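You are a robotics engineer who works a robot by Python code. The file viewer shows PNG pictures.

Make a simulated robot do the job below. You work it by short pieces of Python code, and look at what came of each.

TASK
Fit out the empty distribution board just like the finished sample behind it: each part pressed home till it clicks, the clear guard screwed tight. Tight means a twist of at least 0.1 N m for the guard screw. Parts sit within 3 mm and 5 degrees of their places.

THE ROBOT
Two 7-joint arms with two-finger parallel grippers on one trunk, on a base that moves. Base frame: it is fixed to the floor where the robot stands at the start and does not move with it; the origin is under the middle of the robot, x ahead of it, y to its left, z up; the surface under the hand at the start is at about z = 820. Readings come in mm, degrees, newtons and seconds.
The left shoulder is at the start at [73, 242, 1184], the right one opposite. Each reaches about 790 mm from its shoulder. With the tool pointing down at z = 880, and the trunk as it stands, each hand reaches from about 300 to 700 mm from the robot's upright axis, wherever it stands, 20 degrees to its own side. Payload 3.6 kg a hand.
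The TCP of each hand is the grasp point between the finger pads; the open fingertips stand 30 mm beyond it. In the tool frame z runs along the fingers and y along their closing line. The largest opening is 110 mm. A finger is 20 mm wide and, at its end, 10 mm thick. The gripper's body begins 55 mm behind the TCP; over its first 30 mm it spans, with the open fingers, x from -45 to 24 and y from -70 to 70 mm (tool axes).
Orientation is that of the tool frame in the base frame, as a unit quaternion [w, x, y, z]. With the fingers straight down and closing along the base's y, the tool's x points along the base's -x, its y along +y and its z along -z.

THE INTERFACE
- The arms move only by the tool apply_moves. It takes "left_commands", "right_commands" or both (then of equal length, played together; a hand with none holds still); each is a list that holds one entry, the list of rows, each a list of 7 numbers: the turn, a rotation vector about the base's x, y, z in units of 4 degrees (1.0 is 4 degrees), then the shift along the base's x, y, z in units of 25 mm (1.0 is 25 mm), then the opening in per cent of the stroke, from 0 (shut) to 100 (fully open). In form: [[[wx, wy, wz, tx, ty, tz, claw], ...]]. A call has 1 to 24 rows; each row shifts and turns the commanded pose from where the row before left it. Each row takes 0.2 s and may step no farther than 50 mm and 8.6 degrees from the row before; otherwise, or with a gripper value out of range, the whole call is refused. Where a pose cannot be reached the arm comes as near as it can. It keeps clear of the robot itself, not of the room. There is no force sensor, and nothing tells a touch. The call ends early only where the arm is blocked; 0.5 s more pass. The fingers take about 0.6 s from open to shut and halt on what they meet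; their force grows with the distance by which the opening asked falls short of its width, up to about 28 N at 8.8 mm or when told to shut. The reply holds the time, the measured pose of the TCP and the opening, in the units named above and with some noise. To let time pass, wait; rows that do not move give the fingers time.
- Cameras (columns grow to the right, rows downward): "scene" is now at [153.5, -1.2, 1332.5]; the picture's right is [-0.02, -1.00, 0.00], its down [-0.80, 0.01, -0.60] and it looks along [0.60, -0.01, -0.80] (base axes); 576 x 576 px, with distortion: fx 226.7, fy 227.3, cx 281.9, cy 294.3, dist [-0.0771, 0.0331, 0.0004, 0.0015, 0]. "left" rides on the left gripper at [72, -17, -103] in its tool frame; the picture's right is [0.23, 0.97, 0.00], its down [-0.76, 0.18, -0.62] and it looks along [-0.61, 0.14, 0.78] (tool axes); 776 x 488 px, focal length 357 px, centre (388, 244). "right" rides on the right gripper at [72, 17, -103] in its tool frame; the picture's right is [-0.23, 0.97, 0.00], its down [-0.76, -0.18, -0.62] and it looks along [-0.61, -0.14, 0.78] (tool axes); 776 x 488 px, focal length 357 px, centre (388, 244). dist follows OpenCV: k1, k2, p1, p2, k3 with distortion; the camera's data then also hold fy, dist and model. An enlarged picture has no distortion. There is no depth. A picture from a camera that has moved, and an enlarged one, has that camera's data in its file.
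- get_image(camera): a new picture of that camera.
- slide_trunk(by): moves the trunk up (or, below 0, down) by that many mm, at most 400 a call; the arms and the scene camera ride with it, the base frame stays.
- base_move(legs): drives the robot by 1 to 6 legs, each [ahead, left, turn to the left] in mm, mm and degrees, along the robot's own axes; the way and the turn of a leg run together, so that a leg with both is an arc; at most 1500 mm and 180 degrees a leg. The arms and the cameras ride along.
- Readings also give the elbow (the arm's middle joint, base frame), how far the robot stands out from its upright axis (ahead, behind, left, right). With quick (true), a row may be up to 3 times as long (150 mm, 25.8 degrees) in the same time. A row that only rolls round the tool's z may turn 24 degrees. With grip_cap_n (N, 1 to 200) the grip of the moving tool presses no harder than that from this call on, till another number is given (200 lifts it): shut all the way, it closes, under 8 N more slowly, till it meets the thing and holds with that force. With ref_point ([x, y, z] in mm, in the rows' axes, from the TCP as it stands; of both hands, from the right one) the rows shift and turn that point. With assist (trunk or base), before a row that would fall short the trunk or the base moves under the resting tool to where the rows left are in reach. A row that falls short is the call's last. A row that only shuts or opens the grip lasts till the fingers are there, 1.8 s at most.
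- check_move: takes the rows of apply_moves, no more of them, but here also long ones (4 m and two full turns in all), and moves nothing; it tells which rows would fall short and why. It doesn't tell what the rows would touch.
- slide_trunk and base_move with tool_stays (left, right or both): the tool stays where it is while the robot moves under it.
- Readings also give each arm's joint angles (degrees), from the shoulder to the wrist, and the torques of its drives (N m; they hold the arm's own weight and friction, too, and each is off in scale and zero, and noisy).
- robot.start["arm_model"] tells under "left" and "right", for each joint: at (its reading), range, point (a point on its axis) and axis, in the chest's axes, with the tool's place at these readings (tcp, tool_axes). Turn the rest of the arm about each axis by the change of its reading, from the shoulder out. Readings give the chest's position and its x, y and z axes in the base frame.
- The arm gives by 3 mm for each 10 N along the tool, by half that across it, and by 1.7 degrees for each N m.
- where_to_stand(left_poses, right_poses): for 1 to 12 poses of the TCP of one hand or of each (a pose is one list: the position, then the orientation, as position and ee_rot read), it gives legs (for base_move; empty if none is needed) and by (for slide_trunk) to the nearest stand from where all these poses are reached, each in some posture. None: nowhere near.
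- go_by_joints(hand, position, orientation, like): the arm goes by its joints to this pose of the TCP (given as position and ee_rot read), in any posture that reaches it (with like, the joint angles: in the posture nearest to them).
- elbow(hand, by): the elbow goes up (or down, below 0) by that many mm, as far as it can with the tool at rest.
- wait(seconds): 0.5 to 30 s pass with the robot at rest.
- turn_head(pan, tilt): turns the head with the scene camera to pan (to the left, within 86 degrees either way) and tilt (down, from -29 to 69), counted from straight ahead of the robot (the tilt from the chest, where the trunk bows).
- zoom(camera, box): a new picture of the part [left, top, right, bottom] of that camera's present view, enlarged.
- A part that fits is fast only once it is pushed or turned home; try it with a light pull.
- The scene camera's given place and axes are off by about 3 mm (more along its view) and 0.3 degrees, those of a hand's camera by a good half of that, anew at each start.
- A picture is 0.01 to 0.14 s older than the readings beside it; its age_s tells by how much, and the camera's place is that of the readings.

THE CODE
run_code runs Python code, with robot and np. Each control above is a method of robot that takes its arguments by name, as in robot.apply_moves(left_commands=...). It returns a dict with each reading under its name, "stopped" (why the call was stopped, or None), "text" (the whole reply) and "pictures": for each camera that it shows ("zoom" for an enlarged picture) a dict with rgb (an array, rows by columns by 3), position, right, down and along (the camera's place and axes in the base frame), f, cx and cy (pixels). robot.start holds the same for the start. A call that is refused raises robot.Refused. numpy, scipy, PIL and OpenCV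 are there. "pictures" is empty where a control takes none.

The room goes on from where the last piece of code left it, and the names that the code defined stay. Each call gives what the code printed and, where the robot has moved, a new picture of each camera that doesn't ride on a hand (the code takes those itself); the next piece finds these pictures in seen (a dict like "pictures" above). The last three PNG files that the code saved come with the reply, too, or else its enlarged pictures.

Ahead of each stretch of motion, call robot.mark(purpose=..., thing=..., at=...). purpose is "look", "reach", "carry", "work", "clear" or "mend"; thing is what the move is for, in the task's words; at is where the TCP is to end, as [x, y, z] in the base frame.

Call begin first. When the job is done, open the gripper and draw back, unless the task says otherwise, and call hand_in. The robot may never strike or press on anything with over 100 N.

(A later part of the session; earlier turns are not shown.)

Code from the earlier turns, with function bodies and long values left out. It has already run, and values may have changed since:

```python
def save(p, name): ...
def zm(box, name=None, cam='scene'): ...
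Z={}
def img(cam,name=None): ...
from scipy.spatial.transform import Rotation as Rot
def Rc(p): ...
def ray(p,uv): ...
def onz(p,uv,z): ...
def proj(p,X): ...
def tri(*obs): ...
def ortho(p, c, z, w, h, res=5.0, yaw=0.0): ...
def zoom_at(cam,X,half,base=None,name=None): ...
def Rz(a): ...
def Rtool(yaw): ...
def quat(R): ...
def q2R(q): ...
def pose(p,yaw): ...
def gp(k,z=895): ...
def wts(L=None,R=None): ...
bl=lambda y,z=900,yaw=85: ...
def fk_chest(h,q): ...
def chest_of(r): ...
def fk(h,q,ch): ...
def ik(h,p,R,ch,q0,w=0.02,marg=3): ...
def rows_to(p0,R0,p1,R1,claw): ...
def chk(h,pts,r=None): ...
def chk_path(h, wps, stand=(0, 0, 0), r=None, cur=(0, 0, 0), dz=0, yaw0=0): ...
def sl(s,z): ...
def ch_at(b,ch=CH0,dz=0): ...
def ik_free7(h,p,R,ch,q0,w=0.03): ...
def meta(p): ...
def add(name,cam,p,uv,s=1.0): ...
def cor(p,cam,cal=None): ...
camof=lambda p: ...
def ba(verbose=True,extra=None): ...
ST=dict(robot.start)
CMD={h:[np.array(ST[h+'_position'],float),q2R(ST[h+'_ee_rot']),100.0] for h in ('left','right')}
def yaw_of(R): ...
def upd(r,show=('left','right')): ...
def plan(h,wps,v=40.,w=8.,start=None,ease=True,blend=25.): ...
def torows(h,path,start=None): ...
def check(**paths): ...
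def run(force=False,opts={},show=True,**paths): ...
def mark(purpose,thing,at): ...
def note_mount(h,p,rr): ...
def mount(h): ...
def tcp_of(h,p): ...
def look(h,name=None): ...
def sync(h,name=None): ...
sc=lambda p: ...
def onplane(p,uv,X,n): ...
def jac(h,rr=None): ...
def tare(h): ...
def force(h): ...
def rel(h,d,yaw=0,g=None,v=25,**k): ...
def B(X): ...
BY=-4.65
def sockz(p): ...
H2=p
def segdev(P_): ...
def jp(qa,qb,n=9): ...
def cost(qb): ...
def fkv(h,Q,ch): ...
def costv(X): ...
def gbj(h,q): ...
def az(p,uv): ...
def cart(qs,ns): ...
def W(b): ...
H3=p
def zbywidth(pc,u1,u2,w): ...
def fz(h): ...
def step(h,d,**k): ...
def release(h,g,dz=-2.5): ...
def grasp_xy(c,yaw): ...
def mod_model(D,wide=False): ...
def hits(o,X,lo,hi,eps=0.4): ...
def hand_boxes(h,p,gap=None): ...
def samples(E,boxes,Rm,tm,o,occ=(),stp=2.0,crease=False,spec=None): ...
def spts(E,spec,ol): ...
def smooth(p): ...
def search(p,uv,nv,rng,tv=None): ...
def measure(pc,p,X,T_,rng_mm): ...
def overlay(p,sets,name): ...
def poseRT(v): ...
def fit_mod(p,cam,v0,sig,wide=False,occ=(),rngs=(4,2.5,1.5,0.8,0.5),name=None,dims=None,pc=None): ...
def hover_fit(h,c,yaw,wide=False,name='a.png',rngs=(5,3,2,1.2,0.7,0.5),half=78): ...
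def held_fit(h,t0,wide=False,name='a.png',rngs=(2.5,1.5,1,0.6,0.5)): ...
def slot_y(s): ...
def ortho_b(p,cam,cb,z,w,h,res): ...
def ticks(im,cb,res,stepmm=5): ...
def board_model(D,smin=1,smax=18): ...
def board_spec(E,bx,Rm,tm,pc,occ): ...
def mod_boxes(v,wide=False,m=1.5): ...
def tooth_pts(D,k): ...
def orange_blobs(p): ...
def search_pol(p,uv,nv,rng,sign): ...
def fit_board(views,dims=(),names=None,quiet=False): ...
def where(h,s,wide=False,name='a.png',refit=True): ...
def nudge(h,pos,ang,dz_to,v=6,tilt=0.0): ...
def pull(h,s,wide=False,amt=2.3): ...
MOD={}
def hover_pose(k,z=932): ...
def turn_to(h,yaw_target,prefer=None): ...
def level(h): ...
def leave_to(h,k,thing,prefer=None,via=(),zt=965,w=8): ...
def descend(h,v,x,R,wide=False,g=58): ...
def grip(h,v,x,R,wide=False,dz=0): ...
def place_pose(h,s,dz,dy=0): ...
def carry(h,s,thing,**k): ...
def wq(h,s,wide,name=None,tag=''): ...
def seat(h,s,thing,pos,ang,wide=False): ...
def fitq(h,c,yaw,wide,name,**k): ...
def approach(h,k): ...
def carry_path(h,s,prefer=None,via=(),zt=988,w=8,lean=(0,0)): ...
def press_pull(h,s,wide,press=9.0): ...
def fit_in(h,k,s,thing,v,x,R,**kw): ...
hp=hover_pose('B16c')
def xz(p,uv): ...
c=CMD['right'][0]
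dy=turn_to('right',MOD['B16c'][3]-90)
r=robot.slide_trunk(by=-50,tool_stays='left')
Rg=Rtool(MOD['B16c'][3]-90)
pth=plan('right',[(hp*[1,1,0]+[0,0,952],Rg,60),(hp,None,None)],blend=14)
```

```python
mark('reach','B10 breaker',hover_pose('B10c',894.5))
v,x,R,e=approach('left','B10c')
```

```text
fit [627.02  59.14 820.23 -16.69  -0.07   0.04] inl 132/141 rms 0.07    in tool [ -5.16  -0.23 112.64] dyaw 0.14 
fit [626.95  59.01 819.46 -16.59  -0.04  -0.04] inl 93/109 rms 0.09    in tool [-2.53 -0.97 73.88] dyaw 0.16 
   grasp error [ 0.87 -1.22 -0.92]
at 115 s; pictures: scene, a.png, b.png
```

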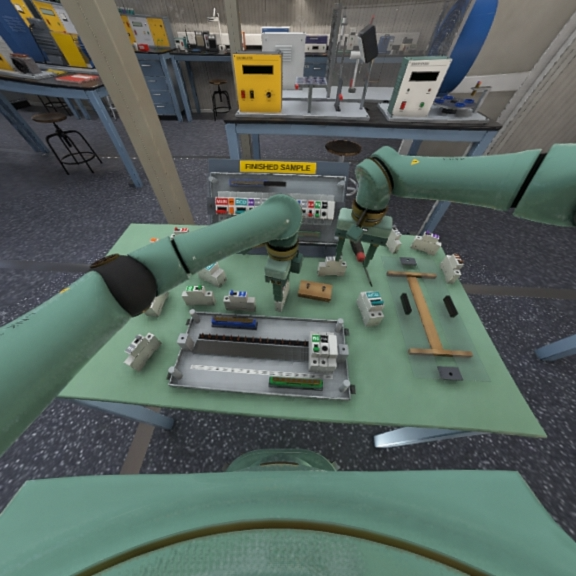

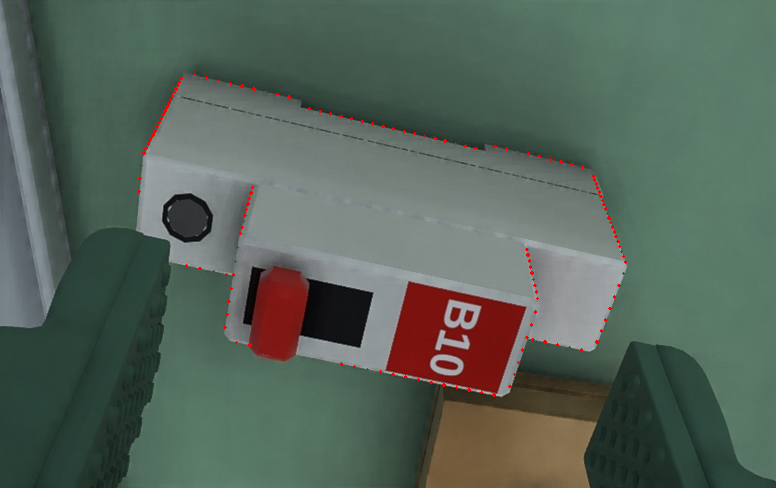

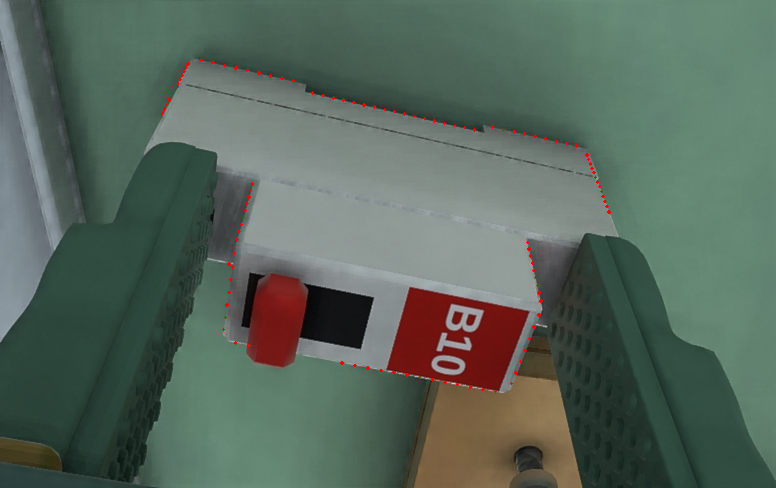

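```python
def seat(h,s,thing,pos,ang,wide=False):
    nudge(h,pos+[0,0.25,0],ang,11,tilt=0.5); tare(h); pos,ang=wq(h,s,wide,None,'above  ')
    if max(abs(pos[0]),abs(pos[1]))>1.5:
        nudge(h,pos,ang,9.8); tare(h); pos,ang=wq(h,s,wide,None,'above  ')
    mark('work',thing,place_pose(h,s,0)[0])
    d=Rz(BY)@np.array([-pos[0],-pos[1],0]); c=CMD[h][0]
    run(**{h:plan(h,[(c+d+[0,0,-1.0],None,None),(c+d+[0,0,-pos[2]-1],None,None)],v=2.5,blend=0,ease=False)},show=False)
    pos,ang=wq(h,s,wide,'a.png','on rail')
    assert pos[2]<2.5,'caught'
    return press_pull(h,s,wide)
def press_pull(h,s,wide,press=None):
    press=press or max(5,(26+fz(h)[2])/2.8+1)
    run(**{h:plan(h,[(CMD[h][0]+[0,0,-press],None,None)],v=3,ease=False)},show=False)
    pos,ang=wq(h,s,wide,None,'pressed'); F=fz(h); z0=pos[2]
    assert pos[2]<0.9,'not down'
    rel(h,[0,0,-F[2]/2.8+2.8],v=4,show=False); pos,ang=wq(h,s,wide,'a.png','pulled '); F=fz(h)
    if pos[2]-z0<0.4 and F[2]<4:
        rel(h,[0,0,(7-F[2])/2.8],show=False); pos,ang=wq(h,s,wide,'a.png','pulled ')
    ok=pos[2]-z0<0.4; print('HOLDS' if ok else 'CAME FREE'); return ok,pos,ang
ok,pos,ang=fit_in('left','B10c',15,'B10 breaker',v,x,R)
```

```text
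gap 44.3
fit [627.85  59.44 819.7  -16.82   0.02  -0.04] inl 75/90 rms 0.04 
  held: in tool [-2.96  0.13 74.63] rot [ 0.14 -0.15  0.06]
left t 118.7 [464.8  14.4 921.7] err [ 1.24  0.28 -1.03] yaw -94.94 roterr [ 0.08 -0.08 -0.29] gap 44.3 
   q [  84.    4.  -90.  102.  113. -113.   41.] tau [13.51 -0.99  6.63  0.72  0.04  0.02  0.01]
hover   [ 0.86  2.78 20.86] [-0.24  0.   -0.06] | mod 72/90 lines 112/112 rms 0.02 teeth [12, 13, 14] rms 0.25 | F [0. 0. 0.]
above   [ 0.16 -0.48 11.44] [-0.18  0.09 -0.01] | mod 73/90 lines 110/110 rms 0.02 teeth [12, 13, 14] rms 0.22 | F [0. 0. 0.]
on rail [-0.18  0.15  0.73] [ 0.23  0.24 -0.15] | mod 83/90 lines 106/106 rms 0.02 teeth [12, 13, 14] rms 0.21 | F [-0.27 -1.22 -3.78]
pressed [-0.06  0.06 -0.28] [ 0.14  0.3  -0.19] | mod 80/90 lines 107/107 rms 0.02 teeth [12, 13, 14] rms 0.20 | F [ -2.33   1.07 -19.2 ]
pulled  [-0.1   0.08 -0.19] [ 0.13  0.38 -0.19] | mod 82/90 lines 107/107 rms 0.02 teeth [12, 13, 14] rms 0.19 | F [-2.55  1.36  3.05]
pulled  [-0.12  0.08 -0.21] [ 0.11  0.46 -0.18] | mod 83/90 lines 107/107 rms 0.02 teeth [12, 13, 14] rms 0.20 | F [0.57 0.26 4.47]
HOLDS
at 123 s; pictures: scene, a.png
```

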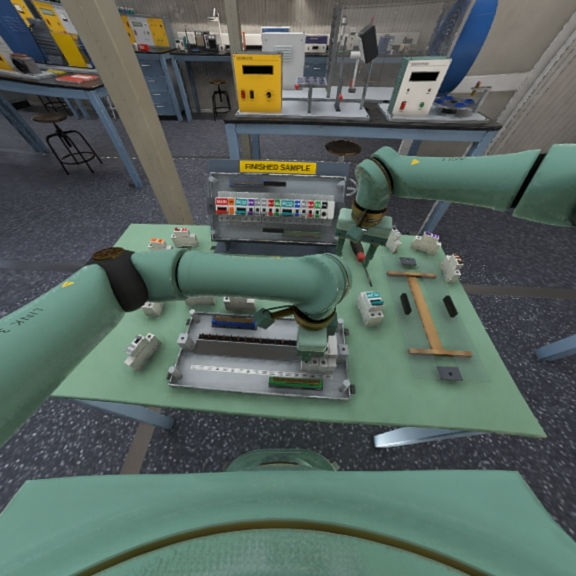

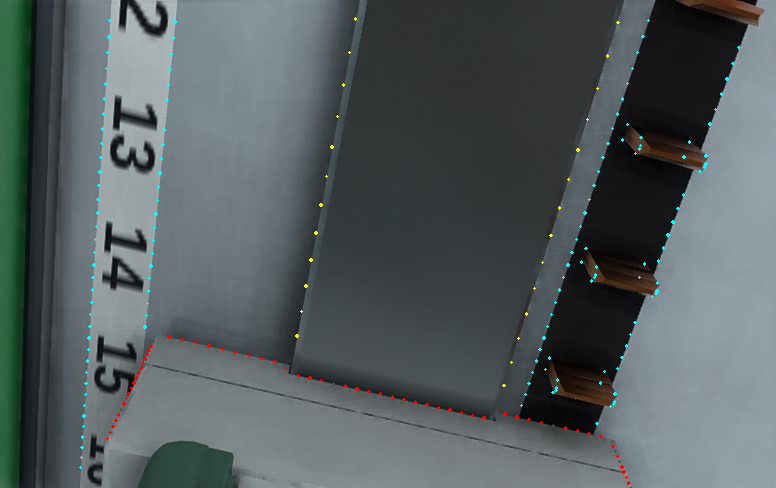

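```python
KS={'left':2.25,'right':2.9}
def press_pull(h,s,wide,press=None):
    k=KS[h]; press=press or max(5,(24+fz(h)[2])/k+1)
    run(**{h:plan(h,[(CMD[h][0]+[0,0,-press],None,None)],v=3,ease=False)},show=False)
    pos,ang=wq(h,s,wide,None,'pressed'); F=fz(h); z0=pos[2]
    assert pos[2]<0.9,'not down'
    rel(h,[0,0,(7-F[2])/k],v=4,show=False); pos,ang=wq(h,s,wide,'a.png','pulled '); F=fz(h)
    if pos[2]-z0<0.4 and F[2]<4.5:
        rel(h,[0,0,(7.5-F[2])/k],show=False); pos,ang=wq(h,s,wide,'a.png','pulled ')
    ok=pos[2]-z0<0.4; print('HOLDS' if ok else 'CAME FREE'); return ok,pos,ang
rel('left',[0,0,1.2],show=False); pos,ang=wq('left',15,False,None,'pulled ')
assert pos[2]<0.2
mark('clear','B10 breaker',W([0,slot_y(15),950]))
release('left',58,dz=-3)
run(left=leave_to('left','B20','B20 breaker'))
v,x,R=fitq('left',MOD['B20'],MOD['B20'][3],False,'a.png')
```

```text
pulled  [-0.15  0.08 -0.22] [ 0.1   0.5  -0.17] | mod 83/90 lines 108/108 rms 0.02 teeth [12, 13, 14] rms 0.19 | F [0.98 0.96 8.93]
left t 128.3 [602.6 173.3 931.5] err [-0.44  1.61 -0.5 ] yaw 175.87 roterr [-0.11  0.23 -0.07] gap 59.4 
   q [  68.   21.  -58.   93.  114. -140.  -71.] tau [15.67  0.24  5.47  2.96 -0.07  0.06  0.06]
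fit [597.63 170.89 820.45 -93.87  -0.08   0.01] inl 130/141 rms 0.07    in tool [ -3.73   2.14 111.73] dyaw 0.20
at 128 s; pictures: scene, a.png
```

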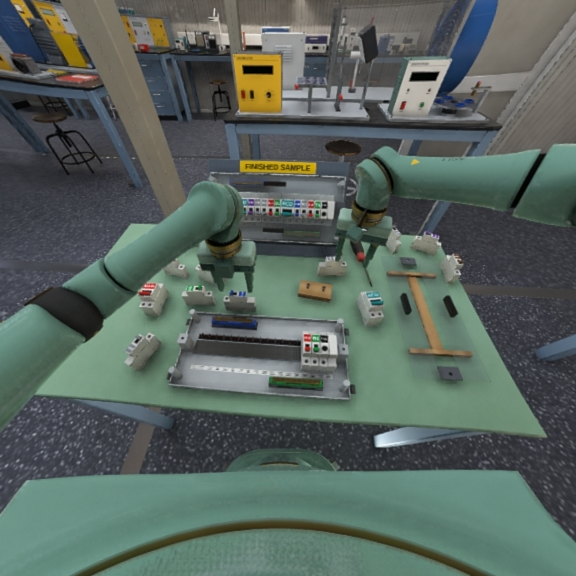

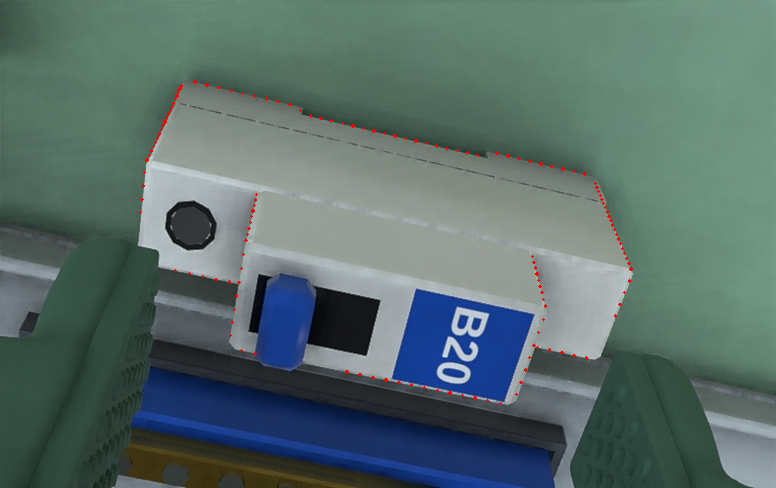

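```python
mark('reach','B16 breaker',hover_pose('B16c',894.5))
hp=hover_pose('B16c'); Rg=Rtool(MOD['B16c'][3]-90)
run(right=plan('right',[(hp*[1,1,0]+[0,0,950],Rg,60),(hp,None,None)],blend=14))
v,x,R,e=approach('right','B16c'); print(ST['right_joint angles'])
```

```text
right t 129.6 [720.3 -88.2 928.6] err [-0.37 -0.53 -3.4 ] yaw 1.03 roterr [ 0.34  0.12 -0.37] gap 59.4 
   q [ 102.   17. -112.   56. -101.   89. -170.] tau [19.48  1.48  6.06 -0.95 -0.07 -0.15 -0.1 ]
fit [722.69 -87.12 819.52  91.1    0.03  -0.08] inl 130/142 rms 0.08    in tool [ -1.77   0.31 111.01] dyaw 0.02 
fit [722.61 -86.06 819.36  91.25  -0.    -0.04] inl 104/114 rms 0.08    in tool [-2.65  0.75 77.33] dyaw -0.29 
   grasp error [-0.45 -0.25  0.83]
[98.0, 15.4, -112.2, 53.7, -101.6, 85.6, -170.1]
at 131 s; pictures: scene, a.png, b.png
```

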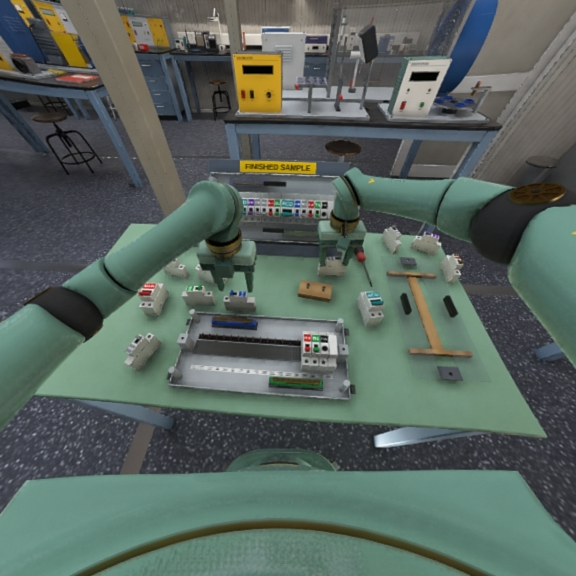

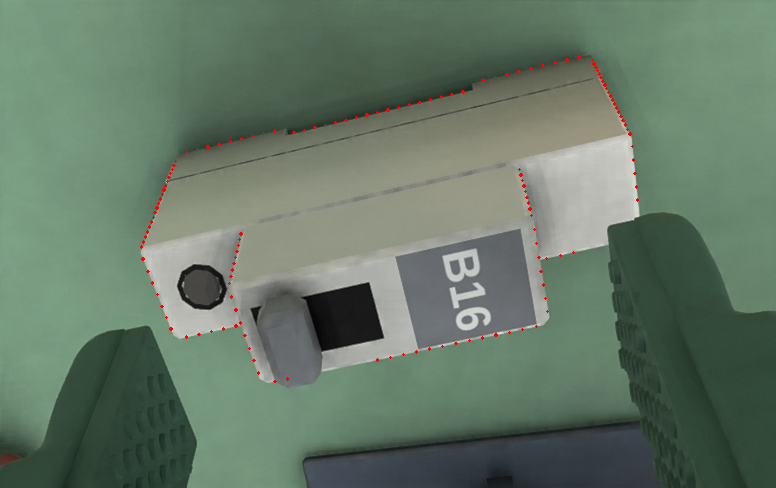

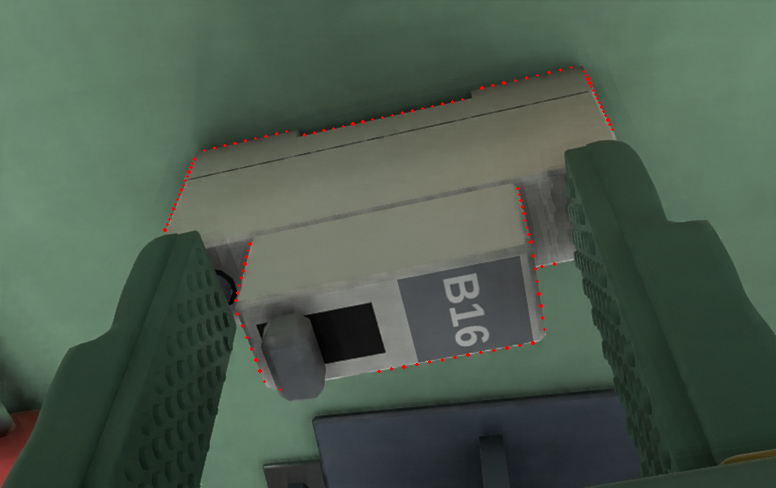

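```python
ok,pos,ang=fit_in('right','B16c',14,'B16 breaker',v,x,R,lean=(-15,0))
```

```text
gap 44.3
fit [723.77 -87.38 819.69  91.1   -0.1   -0.47] inl 82/89 rms 0.07 
  held: in tool [-2.26  1.19 77.78] rot [-0.26 -0.41  0.29]
right t 135.5 [463.5  33.  923.7] err [-2.11 -0.74 -2.18] yaw -94.46 roterr [-0.08  0.08  0.19] gap 44.3 
   q [  99.   20. -104.  117. -124.   93.  -15.] tau [14.08  0.45  7.56  0.91 -0.07 -0.15 -0.1 ]
hover   [ 0.64  2.   20.21] [ 0.04 -0.25 -0.15] | mod 80/89 lines 106/106 rms 0.02 teeth [11, 12, 13] rms 0.21 | F [0. 0. 0.]
above   [-0.25  0.29 12.32] [ 0.11 -0.24 -0.16] | mod 80/89 lines 104/104 rms 0.03 teeth [12, 13] rms 0.15 | F [0. 0. 0.]
on rail [0.08 0.08 0.76] [ 0.12 -0.43 -0.25] | mod 83/89 lines 92/92 rms 0.02 teeth [11, 12, 13] rms 0.22 | F [-1.88  1.16 -5.28]
pressed [ 0.09  0.18 -0.19] [ 0.12 -0.25 -0.24] | mod 83/89 lines 90/90 rms 0.02 teeth [11, 12, 13] rms 0.22 | F [ -1.93   4.2  -21.7 ]
pulled  [ 0.09  0.15 -0.19] [ 0.11 -0.22 -0.23] | mod 81/89 lines 90/90 rms 0.02 teeth [11, 12, 13] rms 0.21 | F [-1.6  -0.13  4.51]
HOLDS
at 140 s; pictures: scene, a.png
```

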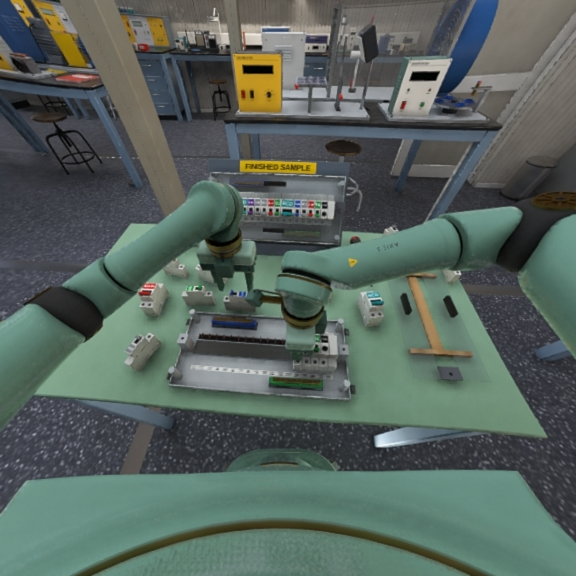

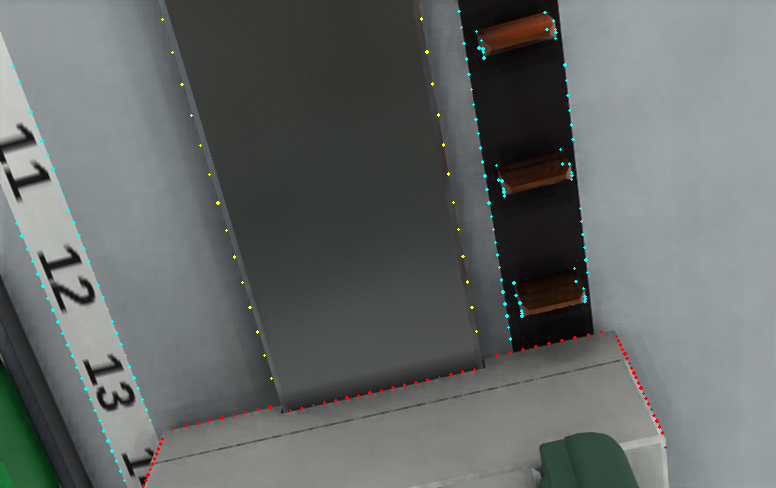

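```python
def gpose(k,z=894.5,d=(0,0)): return pose(hover_pose(k,z)+[d[0],d[1],0],MOD[k][3]-90)
for d in (0,-30,-60,-90):
    print(d,wts(L=[gpose('B10far',d=(d,0))],R=[gpose('B16r',d=(d,0))]),'|',wts(L=[gpose('SPD',d=(d,0))],R=[gpose('B32',d=(d,0))]))
ch=chest_of(ST)
def ch_shift(dx,dy,dz):
    a=np.radians(-dz*0.048); Ry=Rot.from_rotvec([0,a,0]).as_matrix(); return (ch[0]+[dx-dz*0.29,dy,dz],Ry@ch[1])
for sh in [(110,0,0),(95,0,-60),(85,0,-100),(110,-50,0),(90,-50,-60),(80,-50,-100)]:
    o=[]
    for h,k in (('left','B10far'),('right','B16r'),('left','SPD'),('right','B32')):
        q,e=ik_free7(h,hover_pose(k,894.5),Rtool(MOD[k][3]-90),ch_shift(*sh),np.array([85,15,-85,35,110 if h=='left' else -125,-100 if h=='left' else 95,-90 if h=='left' else 60.])); o.append((k,round(q[3]),round(q[6]),round(e,1)))
    print(sh,o)
```

```text
0 legs: [[975.0, -300.0, 0.0]] by: 0.0 | legs: [[975.0, 0.0, 0.0]] by: -100.0
-30 legs: [[975.0, 0.0, 0.0]] by: -100.0 | legs: [[150.0, -75.0, 0.0]] by: 0.0
-60 legs: [[150.0, 0.0, 0.0]] by: 0.0 | legs: [[150.0, -75.0, 0.0]] by: 0.0
-90 legs: [[150.0, 0.0, 0.0]] by: 0.0 | legs: [[150.0, -75.0, 0.0]] by: 0.0
(110, 0, 0) [('B10far', 28, -142, np.float64(0.0)), ('B16r', 28, 49, np.float64(0.0)), ('SPD', 56, -147, np.float64(0.0)), ('B32', 11, -19, np.float64(10.1))]
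(95, 0, -60) [('B10far', 37, -133, np.float64(0.0)), ('B16r', 37, 49, np.float64(0.0)), ('SPD', 60, -141, np.float64(0.0)), ('B32', 11, -23, np.float64(2.6))]
(85, 0, -100) [('B10far', 40, -129, np.float64(0.0)), ('B16r', 40, 47, np.float64(0.0)), ('SPD', 62, -137, np.float64(0.0)), ('B32', 11, -26, np.float64(0.4))]
(110, -50, 0) [('B10far', 11, -156, np.float64(1.4)), ('B16r', 38, 58, np.float64(0.0)), ('SPD', 48, -156, np.float64(0.0)), ('B32', 28, -6, np.float64(0.0))]
(90, -50, -60) [('B10far', 22, -147, np.float64(0.0)), ('B16r', 41, 56, np.float64(0.0)), ('SPD', 51, -151, np.float64(0.0)), ('B32', 33, -8, np.float64(0.0))]
(80, -50, -100) [('B10far', 26, -141, np.float64(0.0)), ('B16r', 43, 54, np.float64(0.0)), ('SPD', 52, -147, np.float64(0.0)), ('B32', 36, -9, np.float64(0.0))]
at 140 s; pictures: scene
```

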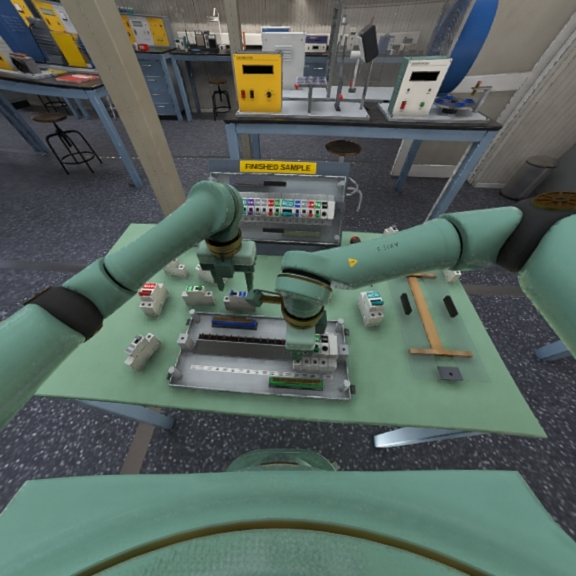

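```python
SH=np.array([115.,0,0])
def leave_far(h,k,thing,sh,prefer=None,z=955,via=()):
    c=CMD[h][0].copy(); hp=hover_pose(k,z)-sh; dy=turn_to(h,MOD[k][3]-90,prefer)
    mark('reach',thing,hover_pose(k,894.5))
    wps=[(c*[1,1,0]+[0,0,952],None,None)]; pts=[np.array(p_,float) for p_ in via]+[hp]
    L=np.linalg.norm(np.diff(np.array([wps[0][0]]+pts),axis=0),axis=1)
    wps+=[(p_,('z',dy*l/L.sum()),60) for p_,l in zip(pts,L)]
    return plan(h,wps,blend=14,w=8.3)
mark('clear','B16 breaker',W([0,slot_y(14),950]))
release('right',58,dz=-2)
run(right=leave_far('right','B16r','B16 breaker',SH,prefer=-1,via=[(580,-170,965)]))
mark('reach','B20 breaker',hover_pose('B20',894.5))
v,x,R,e=approach('left','B20')
```

```text
right t 145.4 [ 737.7 -312.1  953.1] err [-0.34 -0.49 -1.9 ] yaw 102.50 roterr [-0.22  0.35 -0.06] gap 59.1 
   q [  94.   34.  -90.   41. -124.  104.   52.] tau [19.2   1.4   4.79  0.96 -0.12 -0.2  -0.1 ]
fit [597.27 170.48 820.56 -93.91  -0.07   0.02] inl 129/141 rms 0.07    in tool [ -4.04   1.97 112.49] dyaw 0.17 
fit [597.91 171.06 819.72 -93.95  -0.03   0.02] inl 99/107 rms 0.07    in tool [-4.39 -0.21 74.53] dyaw 0.10 
   grasp error [-0.99 -0.46 -0.27]
at 147 s; pictures: scene, a.png, b.png
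```

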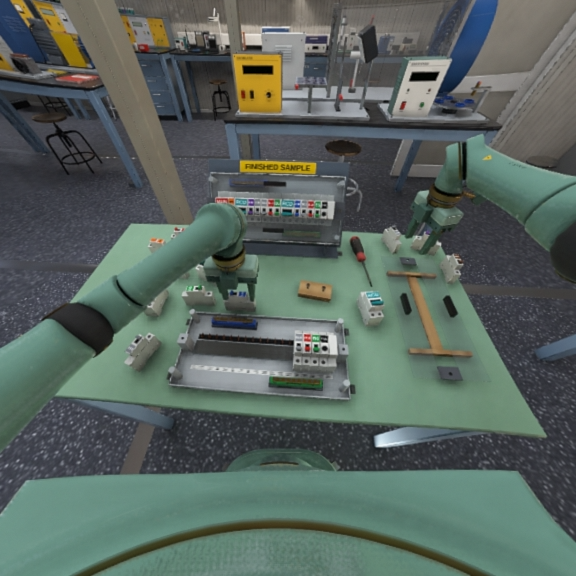

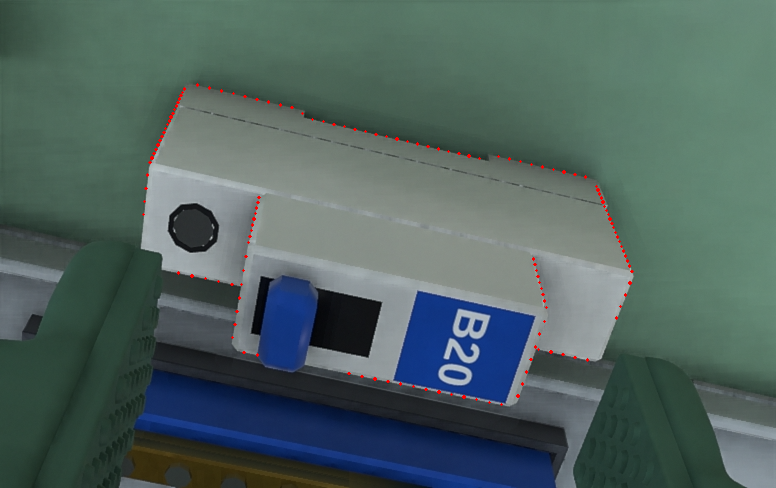

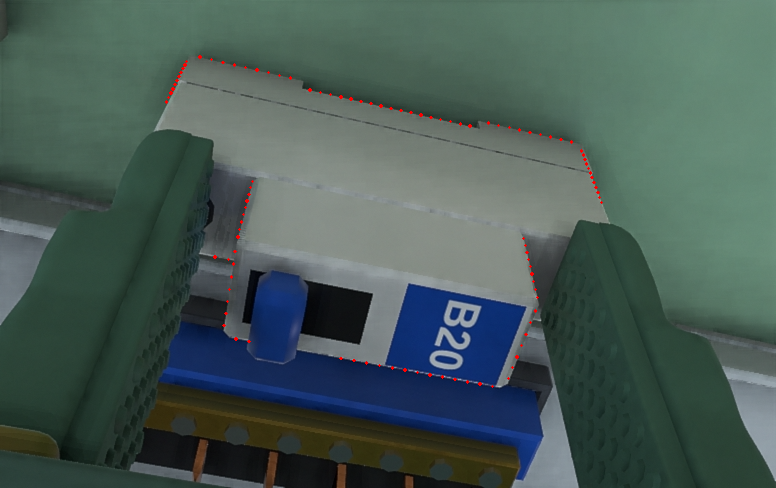

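```python
ok,pos,ang=fit_in('left','B20',13,'B20 breaker',v,x,R)
```

```text
gap 44.1
fit [596.7  170.83 819.84 265.99   0.05  -0.08] inl 76/81 rms 0.07 
  held: in tool [-4.89  0.3  74.85] rot [ 0.09  0.15 -0.06]
left t 151.7 [465.7  52.8 924.8] err [-0.77  0.86  1.85] yaw -94.78 roterr [ 0.17  0.16 -0.13] gap 44.1 
   q [  86.   10.  -91.  108.  114. -111.   39.] tau [13.76 -0.36  6.72  1.84 -0.06  0.07  0.1 ]
hover   [-1.65  2.03 23.14] [-0.03  0.27 -0.  ] | mod 66/81 lines 115/115 rms 0.02 teeth [9, 10, 11, 12] rms 0.26 | F [0. 0. 0.]
above   [0.11 0.35 9.65] [-0.06  0.43  0.32] | mod 72/81 lines 110/110 rms 0.02 teeth [10, 11, 12] rms 0.23 | F [0. 0. 0.]
on rail [ 0.08 -0.    0.22] [-0.11  0.38  0.15] | mod 74/81 lines 110/110 rms 0.02 teeth [10, 11, 12] rms 0.21 | F [ 2.   -0.97 -4.93]
pressed [-0.33 -0.1  -0.73] [-0.15  0.44  0.12] | mod 74/81 lines 109/109 rms 0.02 teeth [10, 11, 12] rms 0.20 | F [  4.88  -7.38 -31.21]
pulled  [1.16 0.07 6.23] [-0.19  0.26  0.21] | mod 74/83 lines 114/114 rms 0.02 teeth [10, 11, 12] rms 0.22 | F [-0.25  0.39  1.07]
CAME FREE
at 157 s; pictures: scene, a.png
```

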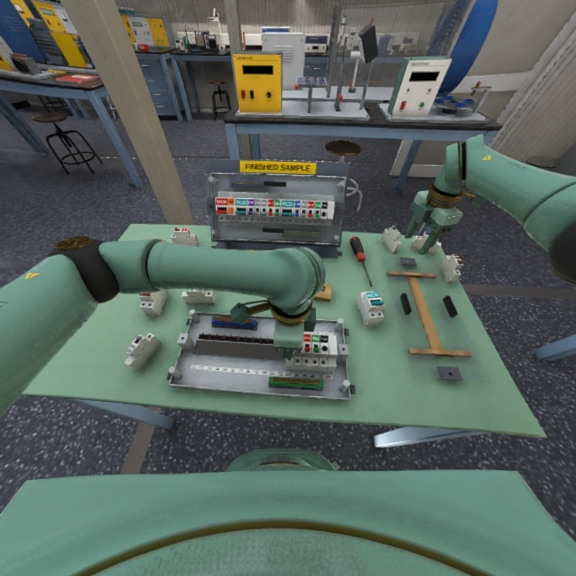

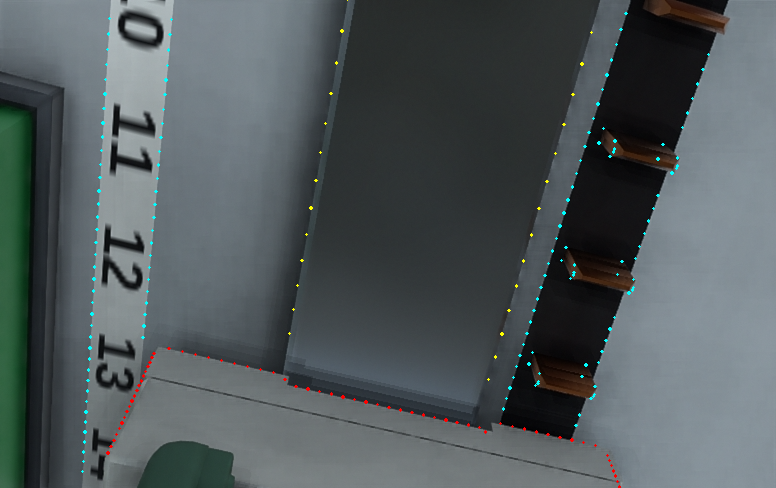

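```python
CZ={}
def press_pull(h,s,wide,press=9.0):
    # CZ: commanded height at which the module would be at its nominal seat with no force
    c=CMD[h][0].copy(); run(**{h:plan(h,[(np.r_[c[:2],CZ[h]-press-0.4],None,None)],v=3,ease=False)},show=False)
    pos,ang=wq(h,s,wide,None,'pressed'); z0=pos[2]
    assert pos[2]<0.9,'not down'
    run(**{h:plan(h,[(np.r_[c[:2],CZ[h]+z0+2.4],None,None)],v=4)},show=False); pos,ang=wq(h,s,wide,'a.png','pulled '); F=fz(h)
    for i in range(2):
        if pos[2]-z0<0.4 and F[2]<4.5:
            rel(h,[0,0,min((7-F[2])/2.8,1.5)],show=False); pos,ang=wq(h,s,wide,'a.png','pulled '); F=fz(h)
    ok=pos[2]-z0<0.4; print('HOLDS' if ok else 'CAME FREE'); return ok,pos,ang
def lower_in(h,s,thing,pos,wide,purpose='work'):
    mark(purpose,thing,place_pose(h,s,0)[0]); CZ[h]=CMD[h][0][2]-pos[2]
    d=Rz(BY)@np.array([-pos[0],-pos[1],0]); c=CMD[h][0]
    run(**{h:plan(h,[(c+d+[0,0,-1.0],None,None),(c+d+[0,0,-pos[2]-1],None,None)],v=2.5,blend=0,ease=False)},show=False)
    pos,ang=wq(h,s,wide,'a.png','on rail')
    assert pos[2]<2.5,'caught'
    return press_pull(h,s,wide)
def seat(h,s,thing,pos,ang,wide=False):
    nudge(h,pos+[0,0.25,0],ang,11,tilt=0.5); tare(h); pos,ang=wq(h,s,wide,None,'above  ')
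    if max(abs(pos[0]),abs(pos[1]))>1.5:
        nudge(h,pos,ang,9.8); tare(h); pos,ang=wq(h,s,wide,None,'above  ')
    return lower_in(h,s,thing,pos,wide)
def reseat(h,s,thing,pos,wide=False):
    mark('mend',thing,place_pose(h,s,0)[0]); c=CMD[h][0]; d=Rz(BY)@np.array([-pos[0]*0.7,0,0])
    run(**{h:plan(h,[(c+[0,0,28-pos[2]],None,None)],v=10)},show=False)
    run(**{h:plan(h,[(c+d+[0,0,11-pos[2]],None,None)],v=8)},show=False); tare(h)
    pos,ang=wq(h,s,wide,None,'above  '); return lower_in(h,s,thing,pos,wide,'mend')
ok,pos,ang=reseat('left',13,'B20 breaker',pos)
```

```text
above   [ 0.1   0.91 11.15] [-0.17  0.26  0.18] | mod 71/83 lines 112/112 rms 0.02 teeth [10, 11, 12] rms 0.23 | F [0. 0. 0.]
on rail [ 1.2  -0.4   4.02] [-0.16  0.11  0.21] | mod 75/81 lines 115/115 rms 0.02 teeth [10, 11, 12] rms 0.23 | F [ -2.6   -1.77 -12.17]
Traceback (most recent call last):
  File "code103", line 29, in <module>
    ok,pos,ang=reseat('left',13,'B20 breaker',pos)
               ~~~~~~^^^^^^^^^^^^^^^^^^^^^^^^^^^^^
  File "code103", line 28, in reseat
    pos,ang=wq(h,s,wide,None,'above  '); return lower_in(h,s,thing,pos,wide,'mend')
                                                ~~~~~~~~^^^^^^^^^^^^^^^^^^^^^^^^^^^
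  File "code103", line 17, in lower_in
    assert pos[2]<2.5,'caught'
           ^^^^^^^^^^
AssertionError: caught
at 160 s; pictures: scene, a.png
```

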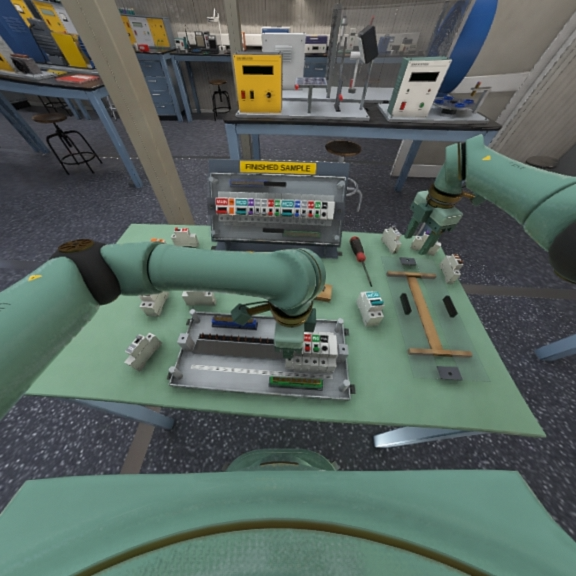

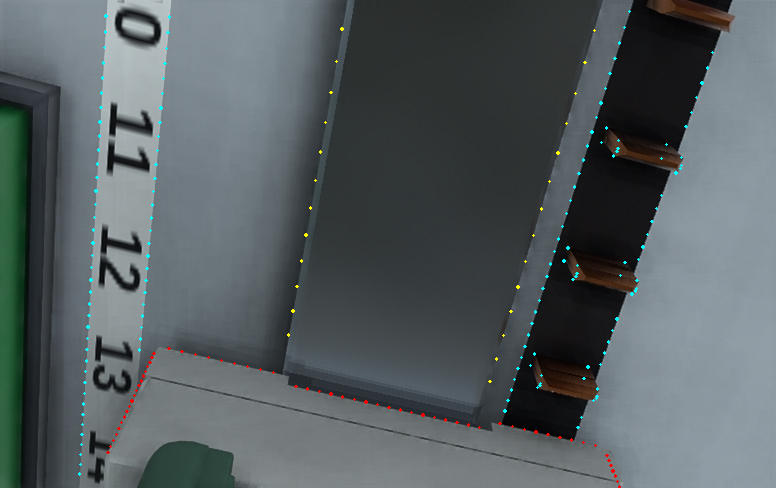

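```python
def unhook(h,s,pos,wide):
    c=CMD[h][0]; d=Rz(BY)@np.array([-pos[0]*1.1,-pos[1]*0.5,0]); zc=CZ[h]+pos[2]
    run(**{h:plan(h,[(np.r_[(c+d*0.4)[:2],zc+0.3],None,None),(np.r_[(c+d)[:2],zc],None,None),(np.r_[(c+d)[:2],CZ[h]-1],None,None)],v=2,blend=0,ease=False)},show=False)
    return wq(h,s,wide,'a.png','on rail')
pos,ang=unhook('left',13,np.array([1.2,-0.4,4.0]),False)
assert pos[2]<2.5
ok,pos,ang=press_pull('left',13,False)
```

```text
on rail [-0.72 -0.41  0.13] [-0.15  0.18  0.25] | mod 74/82 lines 107/107 rms 0.02 teeth [10, 11, 12] rms 0.19 | F [-1.76 -0.11 -3.35]
pressed [-0.29 -0.05 -0.74] [-0.14  0.31  0.4 ] | mod 75/83 lines 109/109 rms 0.02 teeth [10, 11, 12] rms 0.20 | F [ -0.32  -7.62 -25.99]
pulled  [-0.29 -0.04 -0.7 ] [-0.12  0.28  0.4 ] | mod 76/83 lines 109/109 rms 0.02 teeth [10, 11, 12] rms 0.21 | F [-0.73 -3.18  2.03]
pulled  [-0.29 -0.03 -0.69] [-0.1   0.23  0.39] | mod 76/83 lines 109/109 rms 0.02 teeth [10, 11, 12] rms 0.21 | F [-3.33 -1.02  7.52]
HOLDS
at 164 s; pictures: scene, a.png
```

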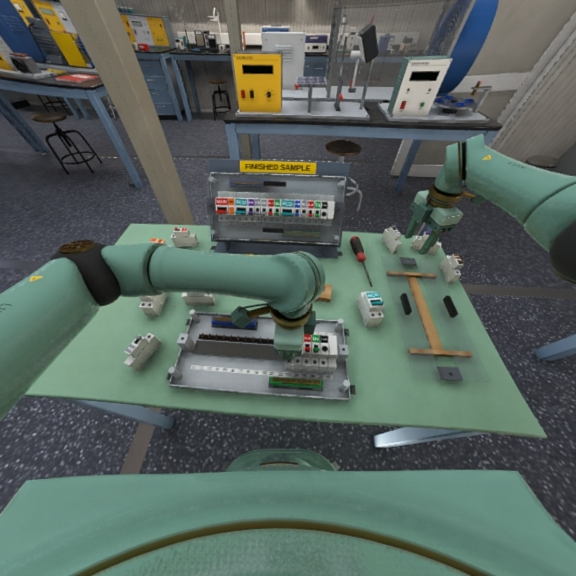

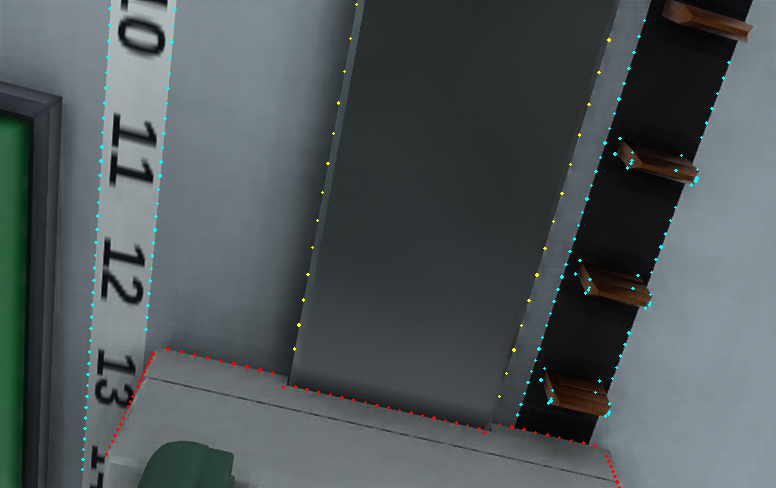

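```python
S3=img('scene'); p=look('left'); x,R=tcp_of('left',p)
z=zoom_at('scene',x+R@np.array([60,-10,-100]),45,S3); pc=sc(z)
def box_pts(lo,hi,n=12):
    import itertools; out=[]
    for ax in range(3):
        o=[i for i in range(3) if i!=ax]
        for a,b in itertools.product((0,1),(0,1)):
            for t in np.linspace(0,1,n):
                q=np.zeros(3); q[ax]=lo[ax]+t*(hi[ax]-lo[ax]); q[o[0]]=(lo,hi)[a][o[0]]; q[o[1]]=(lo,hi)[b][o[1]]; out.append(q)
    return np.array(out)
overlay(z,[(proj(pc,box_pts([55,-42,-140],[110,10,-88])@R.T+x),(255,0,0)),(proj(pc,np.array([p['position']])),(255,255,0))],'a.png')
for nm,a,b in [('MAIN toggle L',(Z['s1'],(106,313)),(Z['d1'],(136,372))),('MAIN top L',(Z['s1'],(101,222)),(Z['d1'],(132,289))),('SPD',(Z['s1'],(204,308)),(Z['d1'],(226,367))),('guard BL',(Z['s1'],(69,480)),(Z['d1'],(96,517)))]:
    print(nm,*tri((sc(a[0]),a[1]),(sc(b[0]),b[1])))
g=hover_pose('RCDl',894.5); Rg=Rtool(MOD['RCDl'][3]-90); Bp=box_pts([55,-42,-140],[110,10,-88],2)@Rg.T+g; print(np.unique(Bp.round(),axis=0))
```

```text
MAIN toggle L [809.86 240.54 982.  ] [0.05 0.05]
MAIN top L [ 836.54  240.68 1008.25] [0.02 0.02]
SPD [813.25 198.56 982.26] [0.04 0.04]
guard BL [791.61 274.22 912.11] [0.4 0.4]
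[[ 750.  232.  982.]
 [ 750.  232. 1034.]
 [ 776.  277.  982.]
 [ 776.  277. 1034.]
 [ 797.  204.  982.]
 [ 797.  204. 1034.]
 [ 823.  249.  982.]
 [ 823.  249. 1034.]]
at 164 s; pictures: a.png
```

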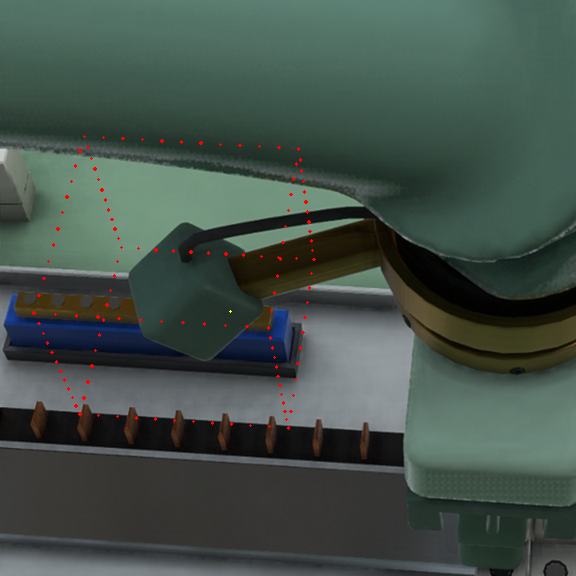

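```python
mark('clear','B20 breaker',W([0,slot_y(13),950]))
release('left',58,dz=-2.7)
run(left=leave_to('left','RCDl','RCD',prefer=-1,zt=962,w=8.3))
v,x,R=fitq('left',MOD['RCDl'],MOD['RCDl'][3],True,'a.png',half=88)
MOD['RCDl']=v
S3=img('scene'); z=zoom_at('scene',[790,245,1010],40,S3,'b.png')
```

```text
left t 168.7 [708.7 268.8 933.1] err [1.68 0.8  1.1 ] yaw 149.73 roterr [ 0.17  0.19 -0.18] gap 59.4 
   q [  72.   19.  -48.   64.  101. -133. -131.] tau [17.26  0.57  4.26  3.84 -0.14  0.1   0.  ]
fit [ 703.78  267.22  819.67 -119.84   -0.07   -0.03] inl 152/169 rms 0.08    in tool [ -1.63   2.7  113.61] dyaw 0.38
at 169 s; pictures: scene, a.png, b.png
```

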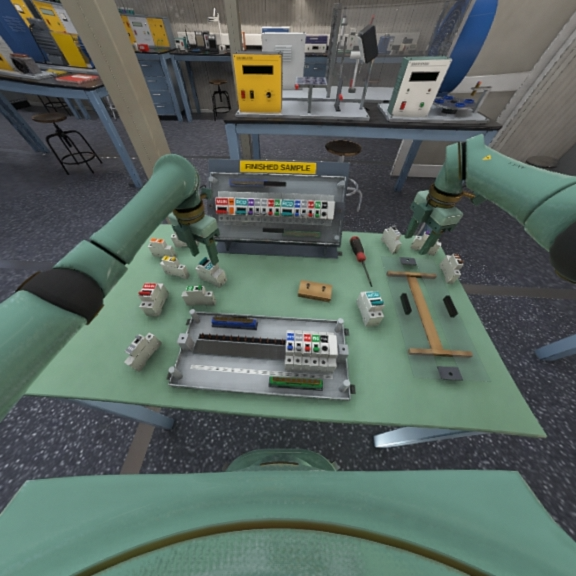

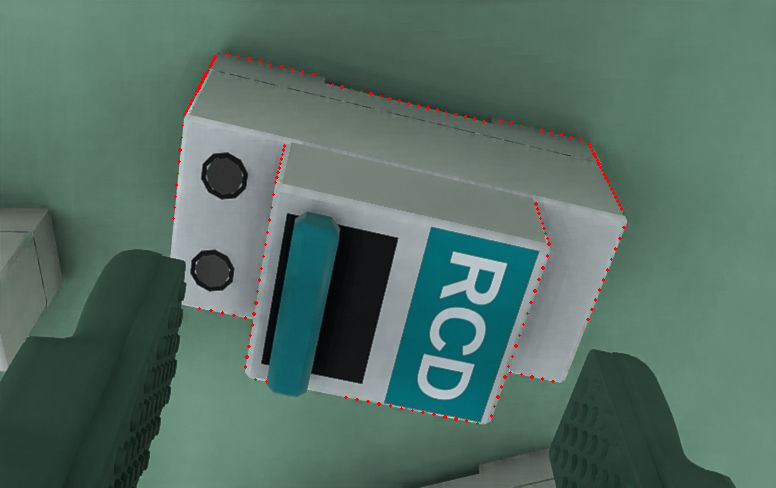

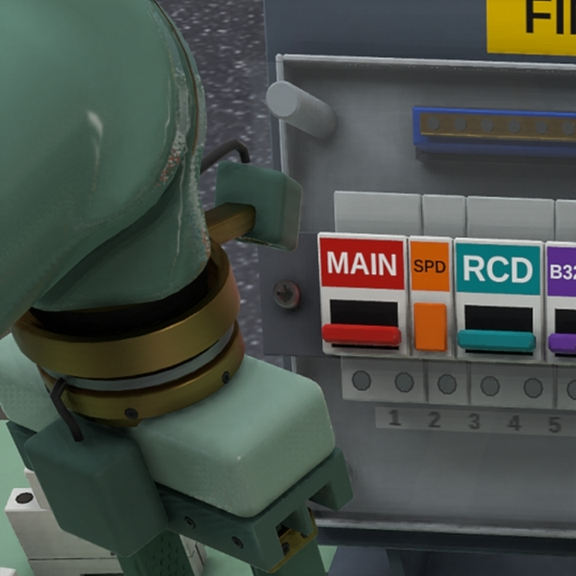

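```python
v2=v.copy(); v2[:3]=v[:3]-Rtool(v[3]-90)@np.array([3,0,0.])
descend('left',v2,x,R,True)
v,x,R=fitq('left',v,v[3],True,'b.png',rngs=(2,1.2,0.7,0.5),half=100)
```

```text
fit [ 703.87  267.46  820.2  -119.81   -0.08   -0.01] inl 126/148 rms 0.09    in tool [ 2.14 -0.48 74.09] dyaw -0.03
at 170 s; pictures: scene, b.png
```

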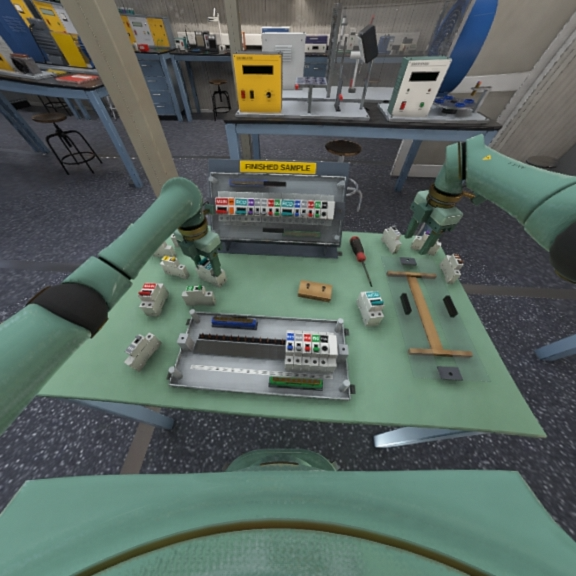

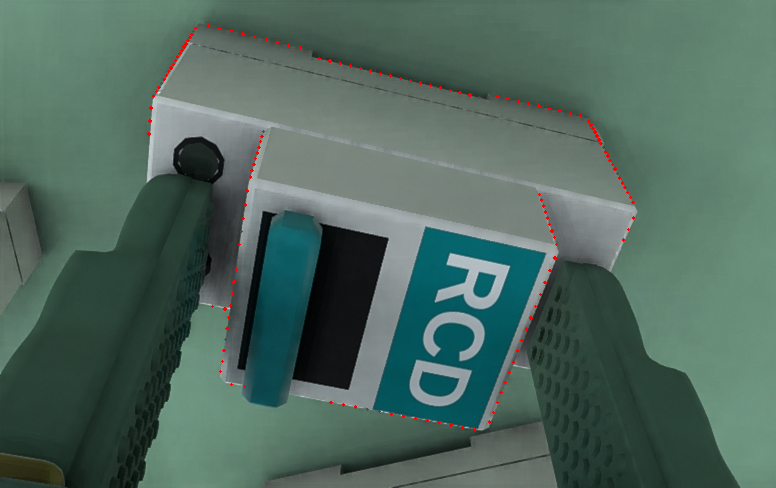

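```python
def lower_in(h,s,thing,pos,wide,purpose='work'):
    mark(purpose,thing,place_pose(h,s,0)[0]); CZ[h]=CMD[h][0][2]-pos[2]
    d=Rz(BY)@np.array([-pos[0],-pos[1],0]); c=CMD[h][0]
    run(**{h:plan(h,[(c+d+[0,0,-1.0],None,None),(c+d+[0,0,-pos[2]-1],None,None)],v=2.5,blend=0,ease=False)},show=False)
    pos,ang=wq(h,s,wide,'a.png','on rail')
    if 2.5<pos[2]<5.2 and abs(pos[0])>0.6: pos,ang=unhook(h,s,pos,wide)
    assert pos[2]<2.5,'caught'
    return press_pull(h,s,wide)
def press_pull(h,s,wide,press=9.0):
    c=CMD[h][0].copy(); run(**{h:plan(h,[(np.r_[c[:2],CZ[h]-press-0.4],None,None)],v=3,ease=False)},show=False)
    pos,ang=wq(h,s,wide,None,'pressed'); z0=pos[2]
    assert pos[2]<0.9,'not down'
    run(**{h:plan(h,[(np.r_[c[:2],CZ[h]+z0+2.9],None,None)],v=4)},show=False); pos,ang=wq(h,s,wide,'a.png','pulled '); F=fz(h)
    for i in range(2):
        if pos[2]-z0<0.4 and F[2]<4.5:
            rel(h,[0,0,min((7-F[2])/2.8,1.5)],show=False); pos,ang=wq(h,s,wide,'a.png','pulled '); F=fz(h)
    ok=pos[2]-z0<0.4; print('HOLDS' if ok else 'CAME FREE'); return ok,pos,ang
ok,pos,ang=fit_in('left','RCDl',11.5,'RCD',v,x,R,prefer=1,lean=(-12,0))
```

```text
gap 44.4
fit [703.37 266.59 820.18 240.2   -0.34  -0.05] inl 109/128 rms 0.07 
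  held: in tool [ 1.97  0.44 74.4 ] rot [-0.22 -0.31  0.03]
left t 175.3 [465.3  71.5 922.9] err [-2.66 -0.51  0.4 ] yaw -94.94 roterr [ 0.08 -0.08 -0.29] gap 44.4 
   q [  88.   14.  -93.  112.  113. -108.   38.] tau [14.08  0.13  6.67  1.48  0.05 -0.07  0.06]
hover   [-2.47  3.25 21.88] [-0.25 -0.2  -0.07] | mod 99/128 lines 80/80 rms 0.02 teeth [8, 9, 10] rms 0.23 | F [0. 0. 0.]
above   [ 1.86 -0.38 11.83] [ 0.19 -0.19  0.04] | mod 108/128 lines 93/93 rms 0.02 teeth [8, 9, 10] rms 0.25 | F [0. 0. 0.]
above   [-0.47  0.22  9.87] [ 0.18 -0.2  -0.12] | mod 106/128 lines 78/78 rms 0.02 teeth [8, 9, 10] rms 0.23 | F [0. 0. 0.]
on rail [ 0.28 -0.26  0.6 ] [ 0.24 -0.32  0.  ] | mod 112/128 lines 89/89 rms 0.03 teeth [8, 9, 10] rms 0.22 | F [-0.99 -1.57 -5.8 ]
pressed [ 0.07  0.14 -0.18] [ 0.23 -0.18  0.16] | mod 118/128 lines 88/88 rms 0.02 teeth [8, 9, 10] rms 0.22 | F [  2.15  -6.15 -28.06]
pulled  [ 0.1   0.16 -0.13] [ 0.25 -0.18  0.13] | mod 109/128 lines 88/88 rms 0.02 teeth [8, 9, 10] rms 0.21 | F [3.43 0.19 5.19]
HOLDS
at 180 s; pictures: scene, a.png
```

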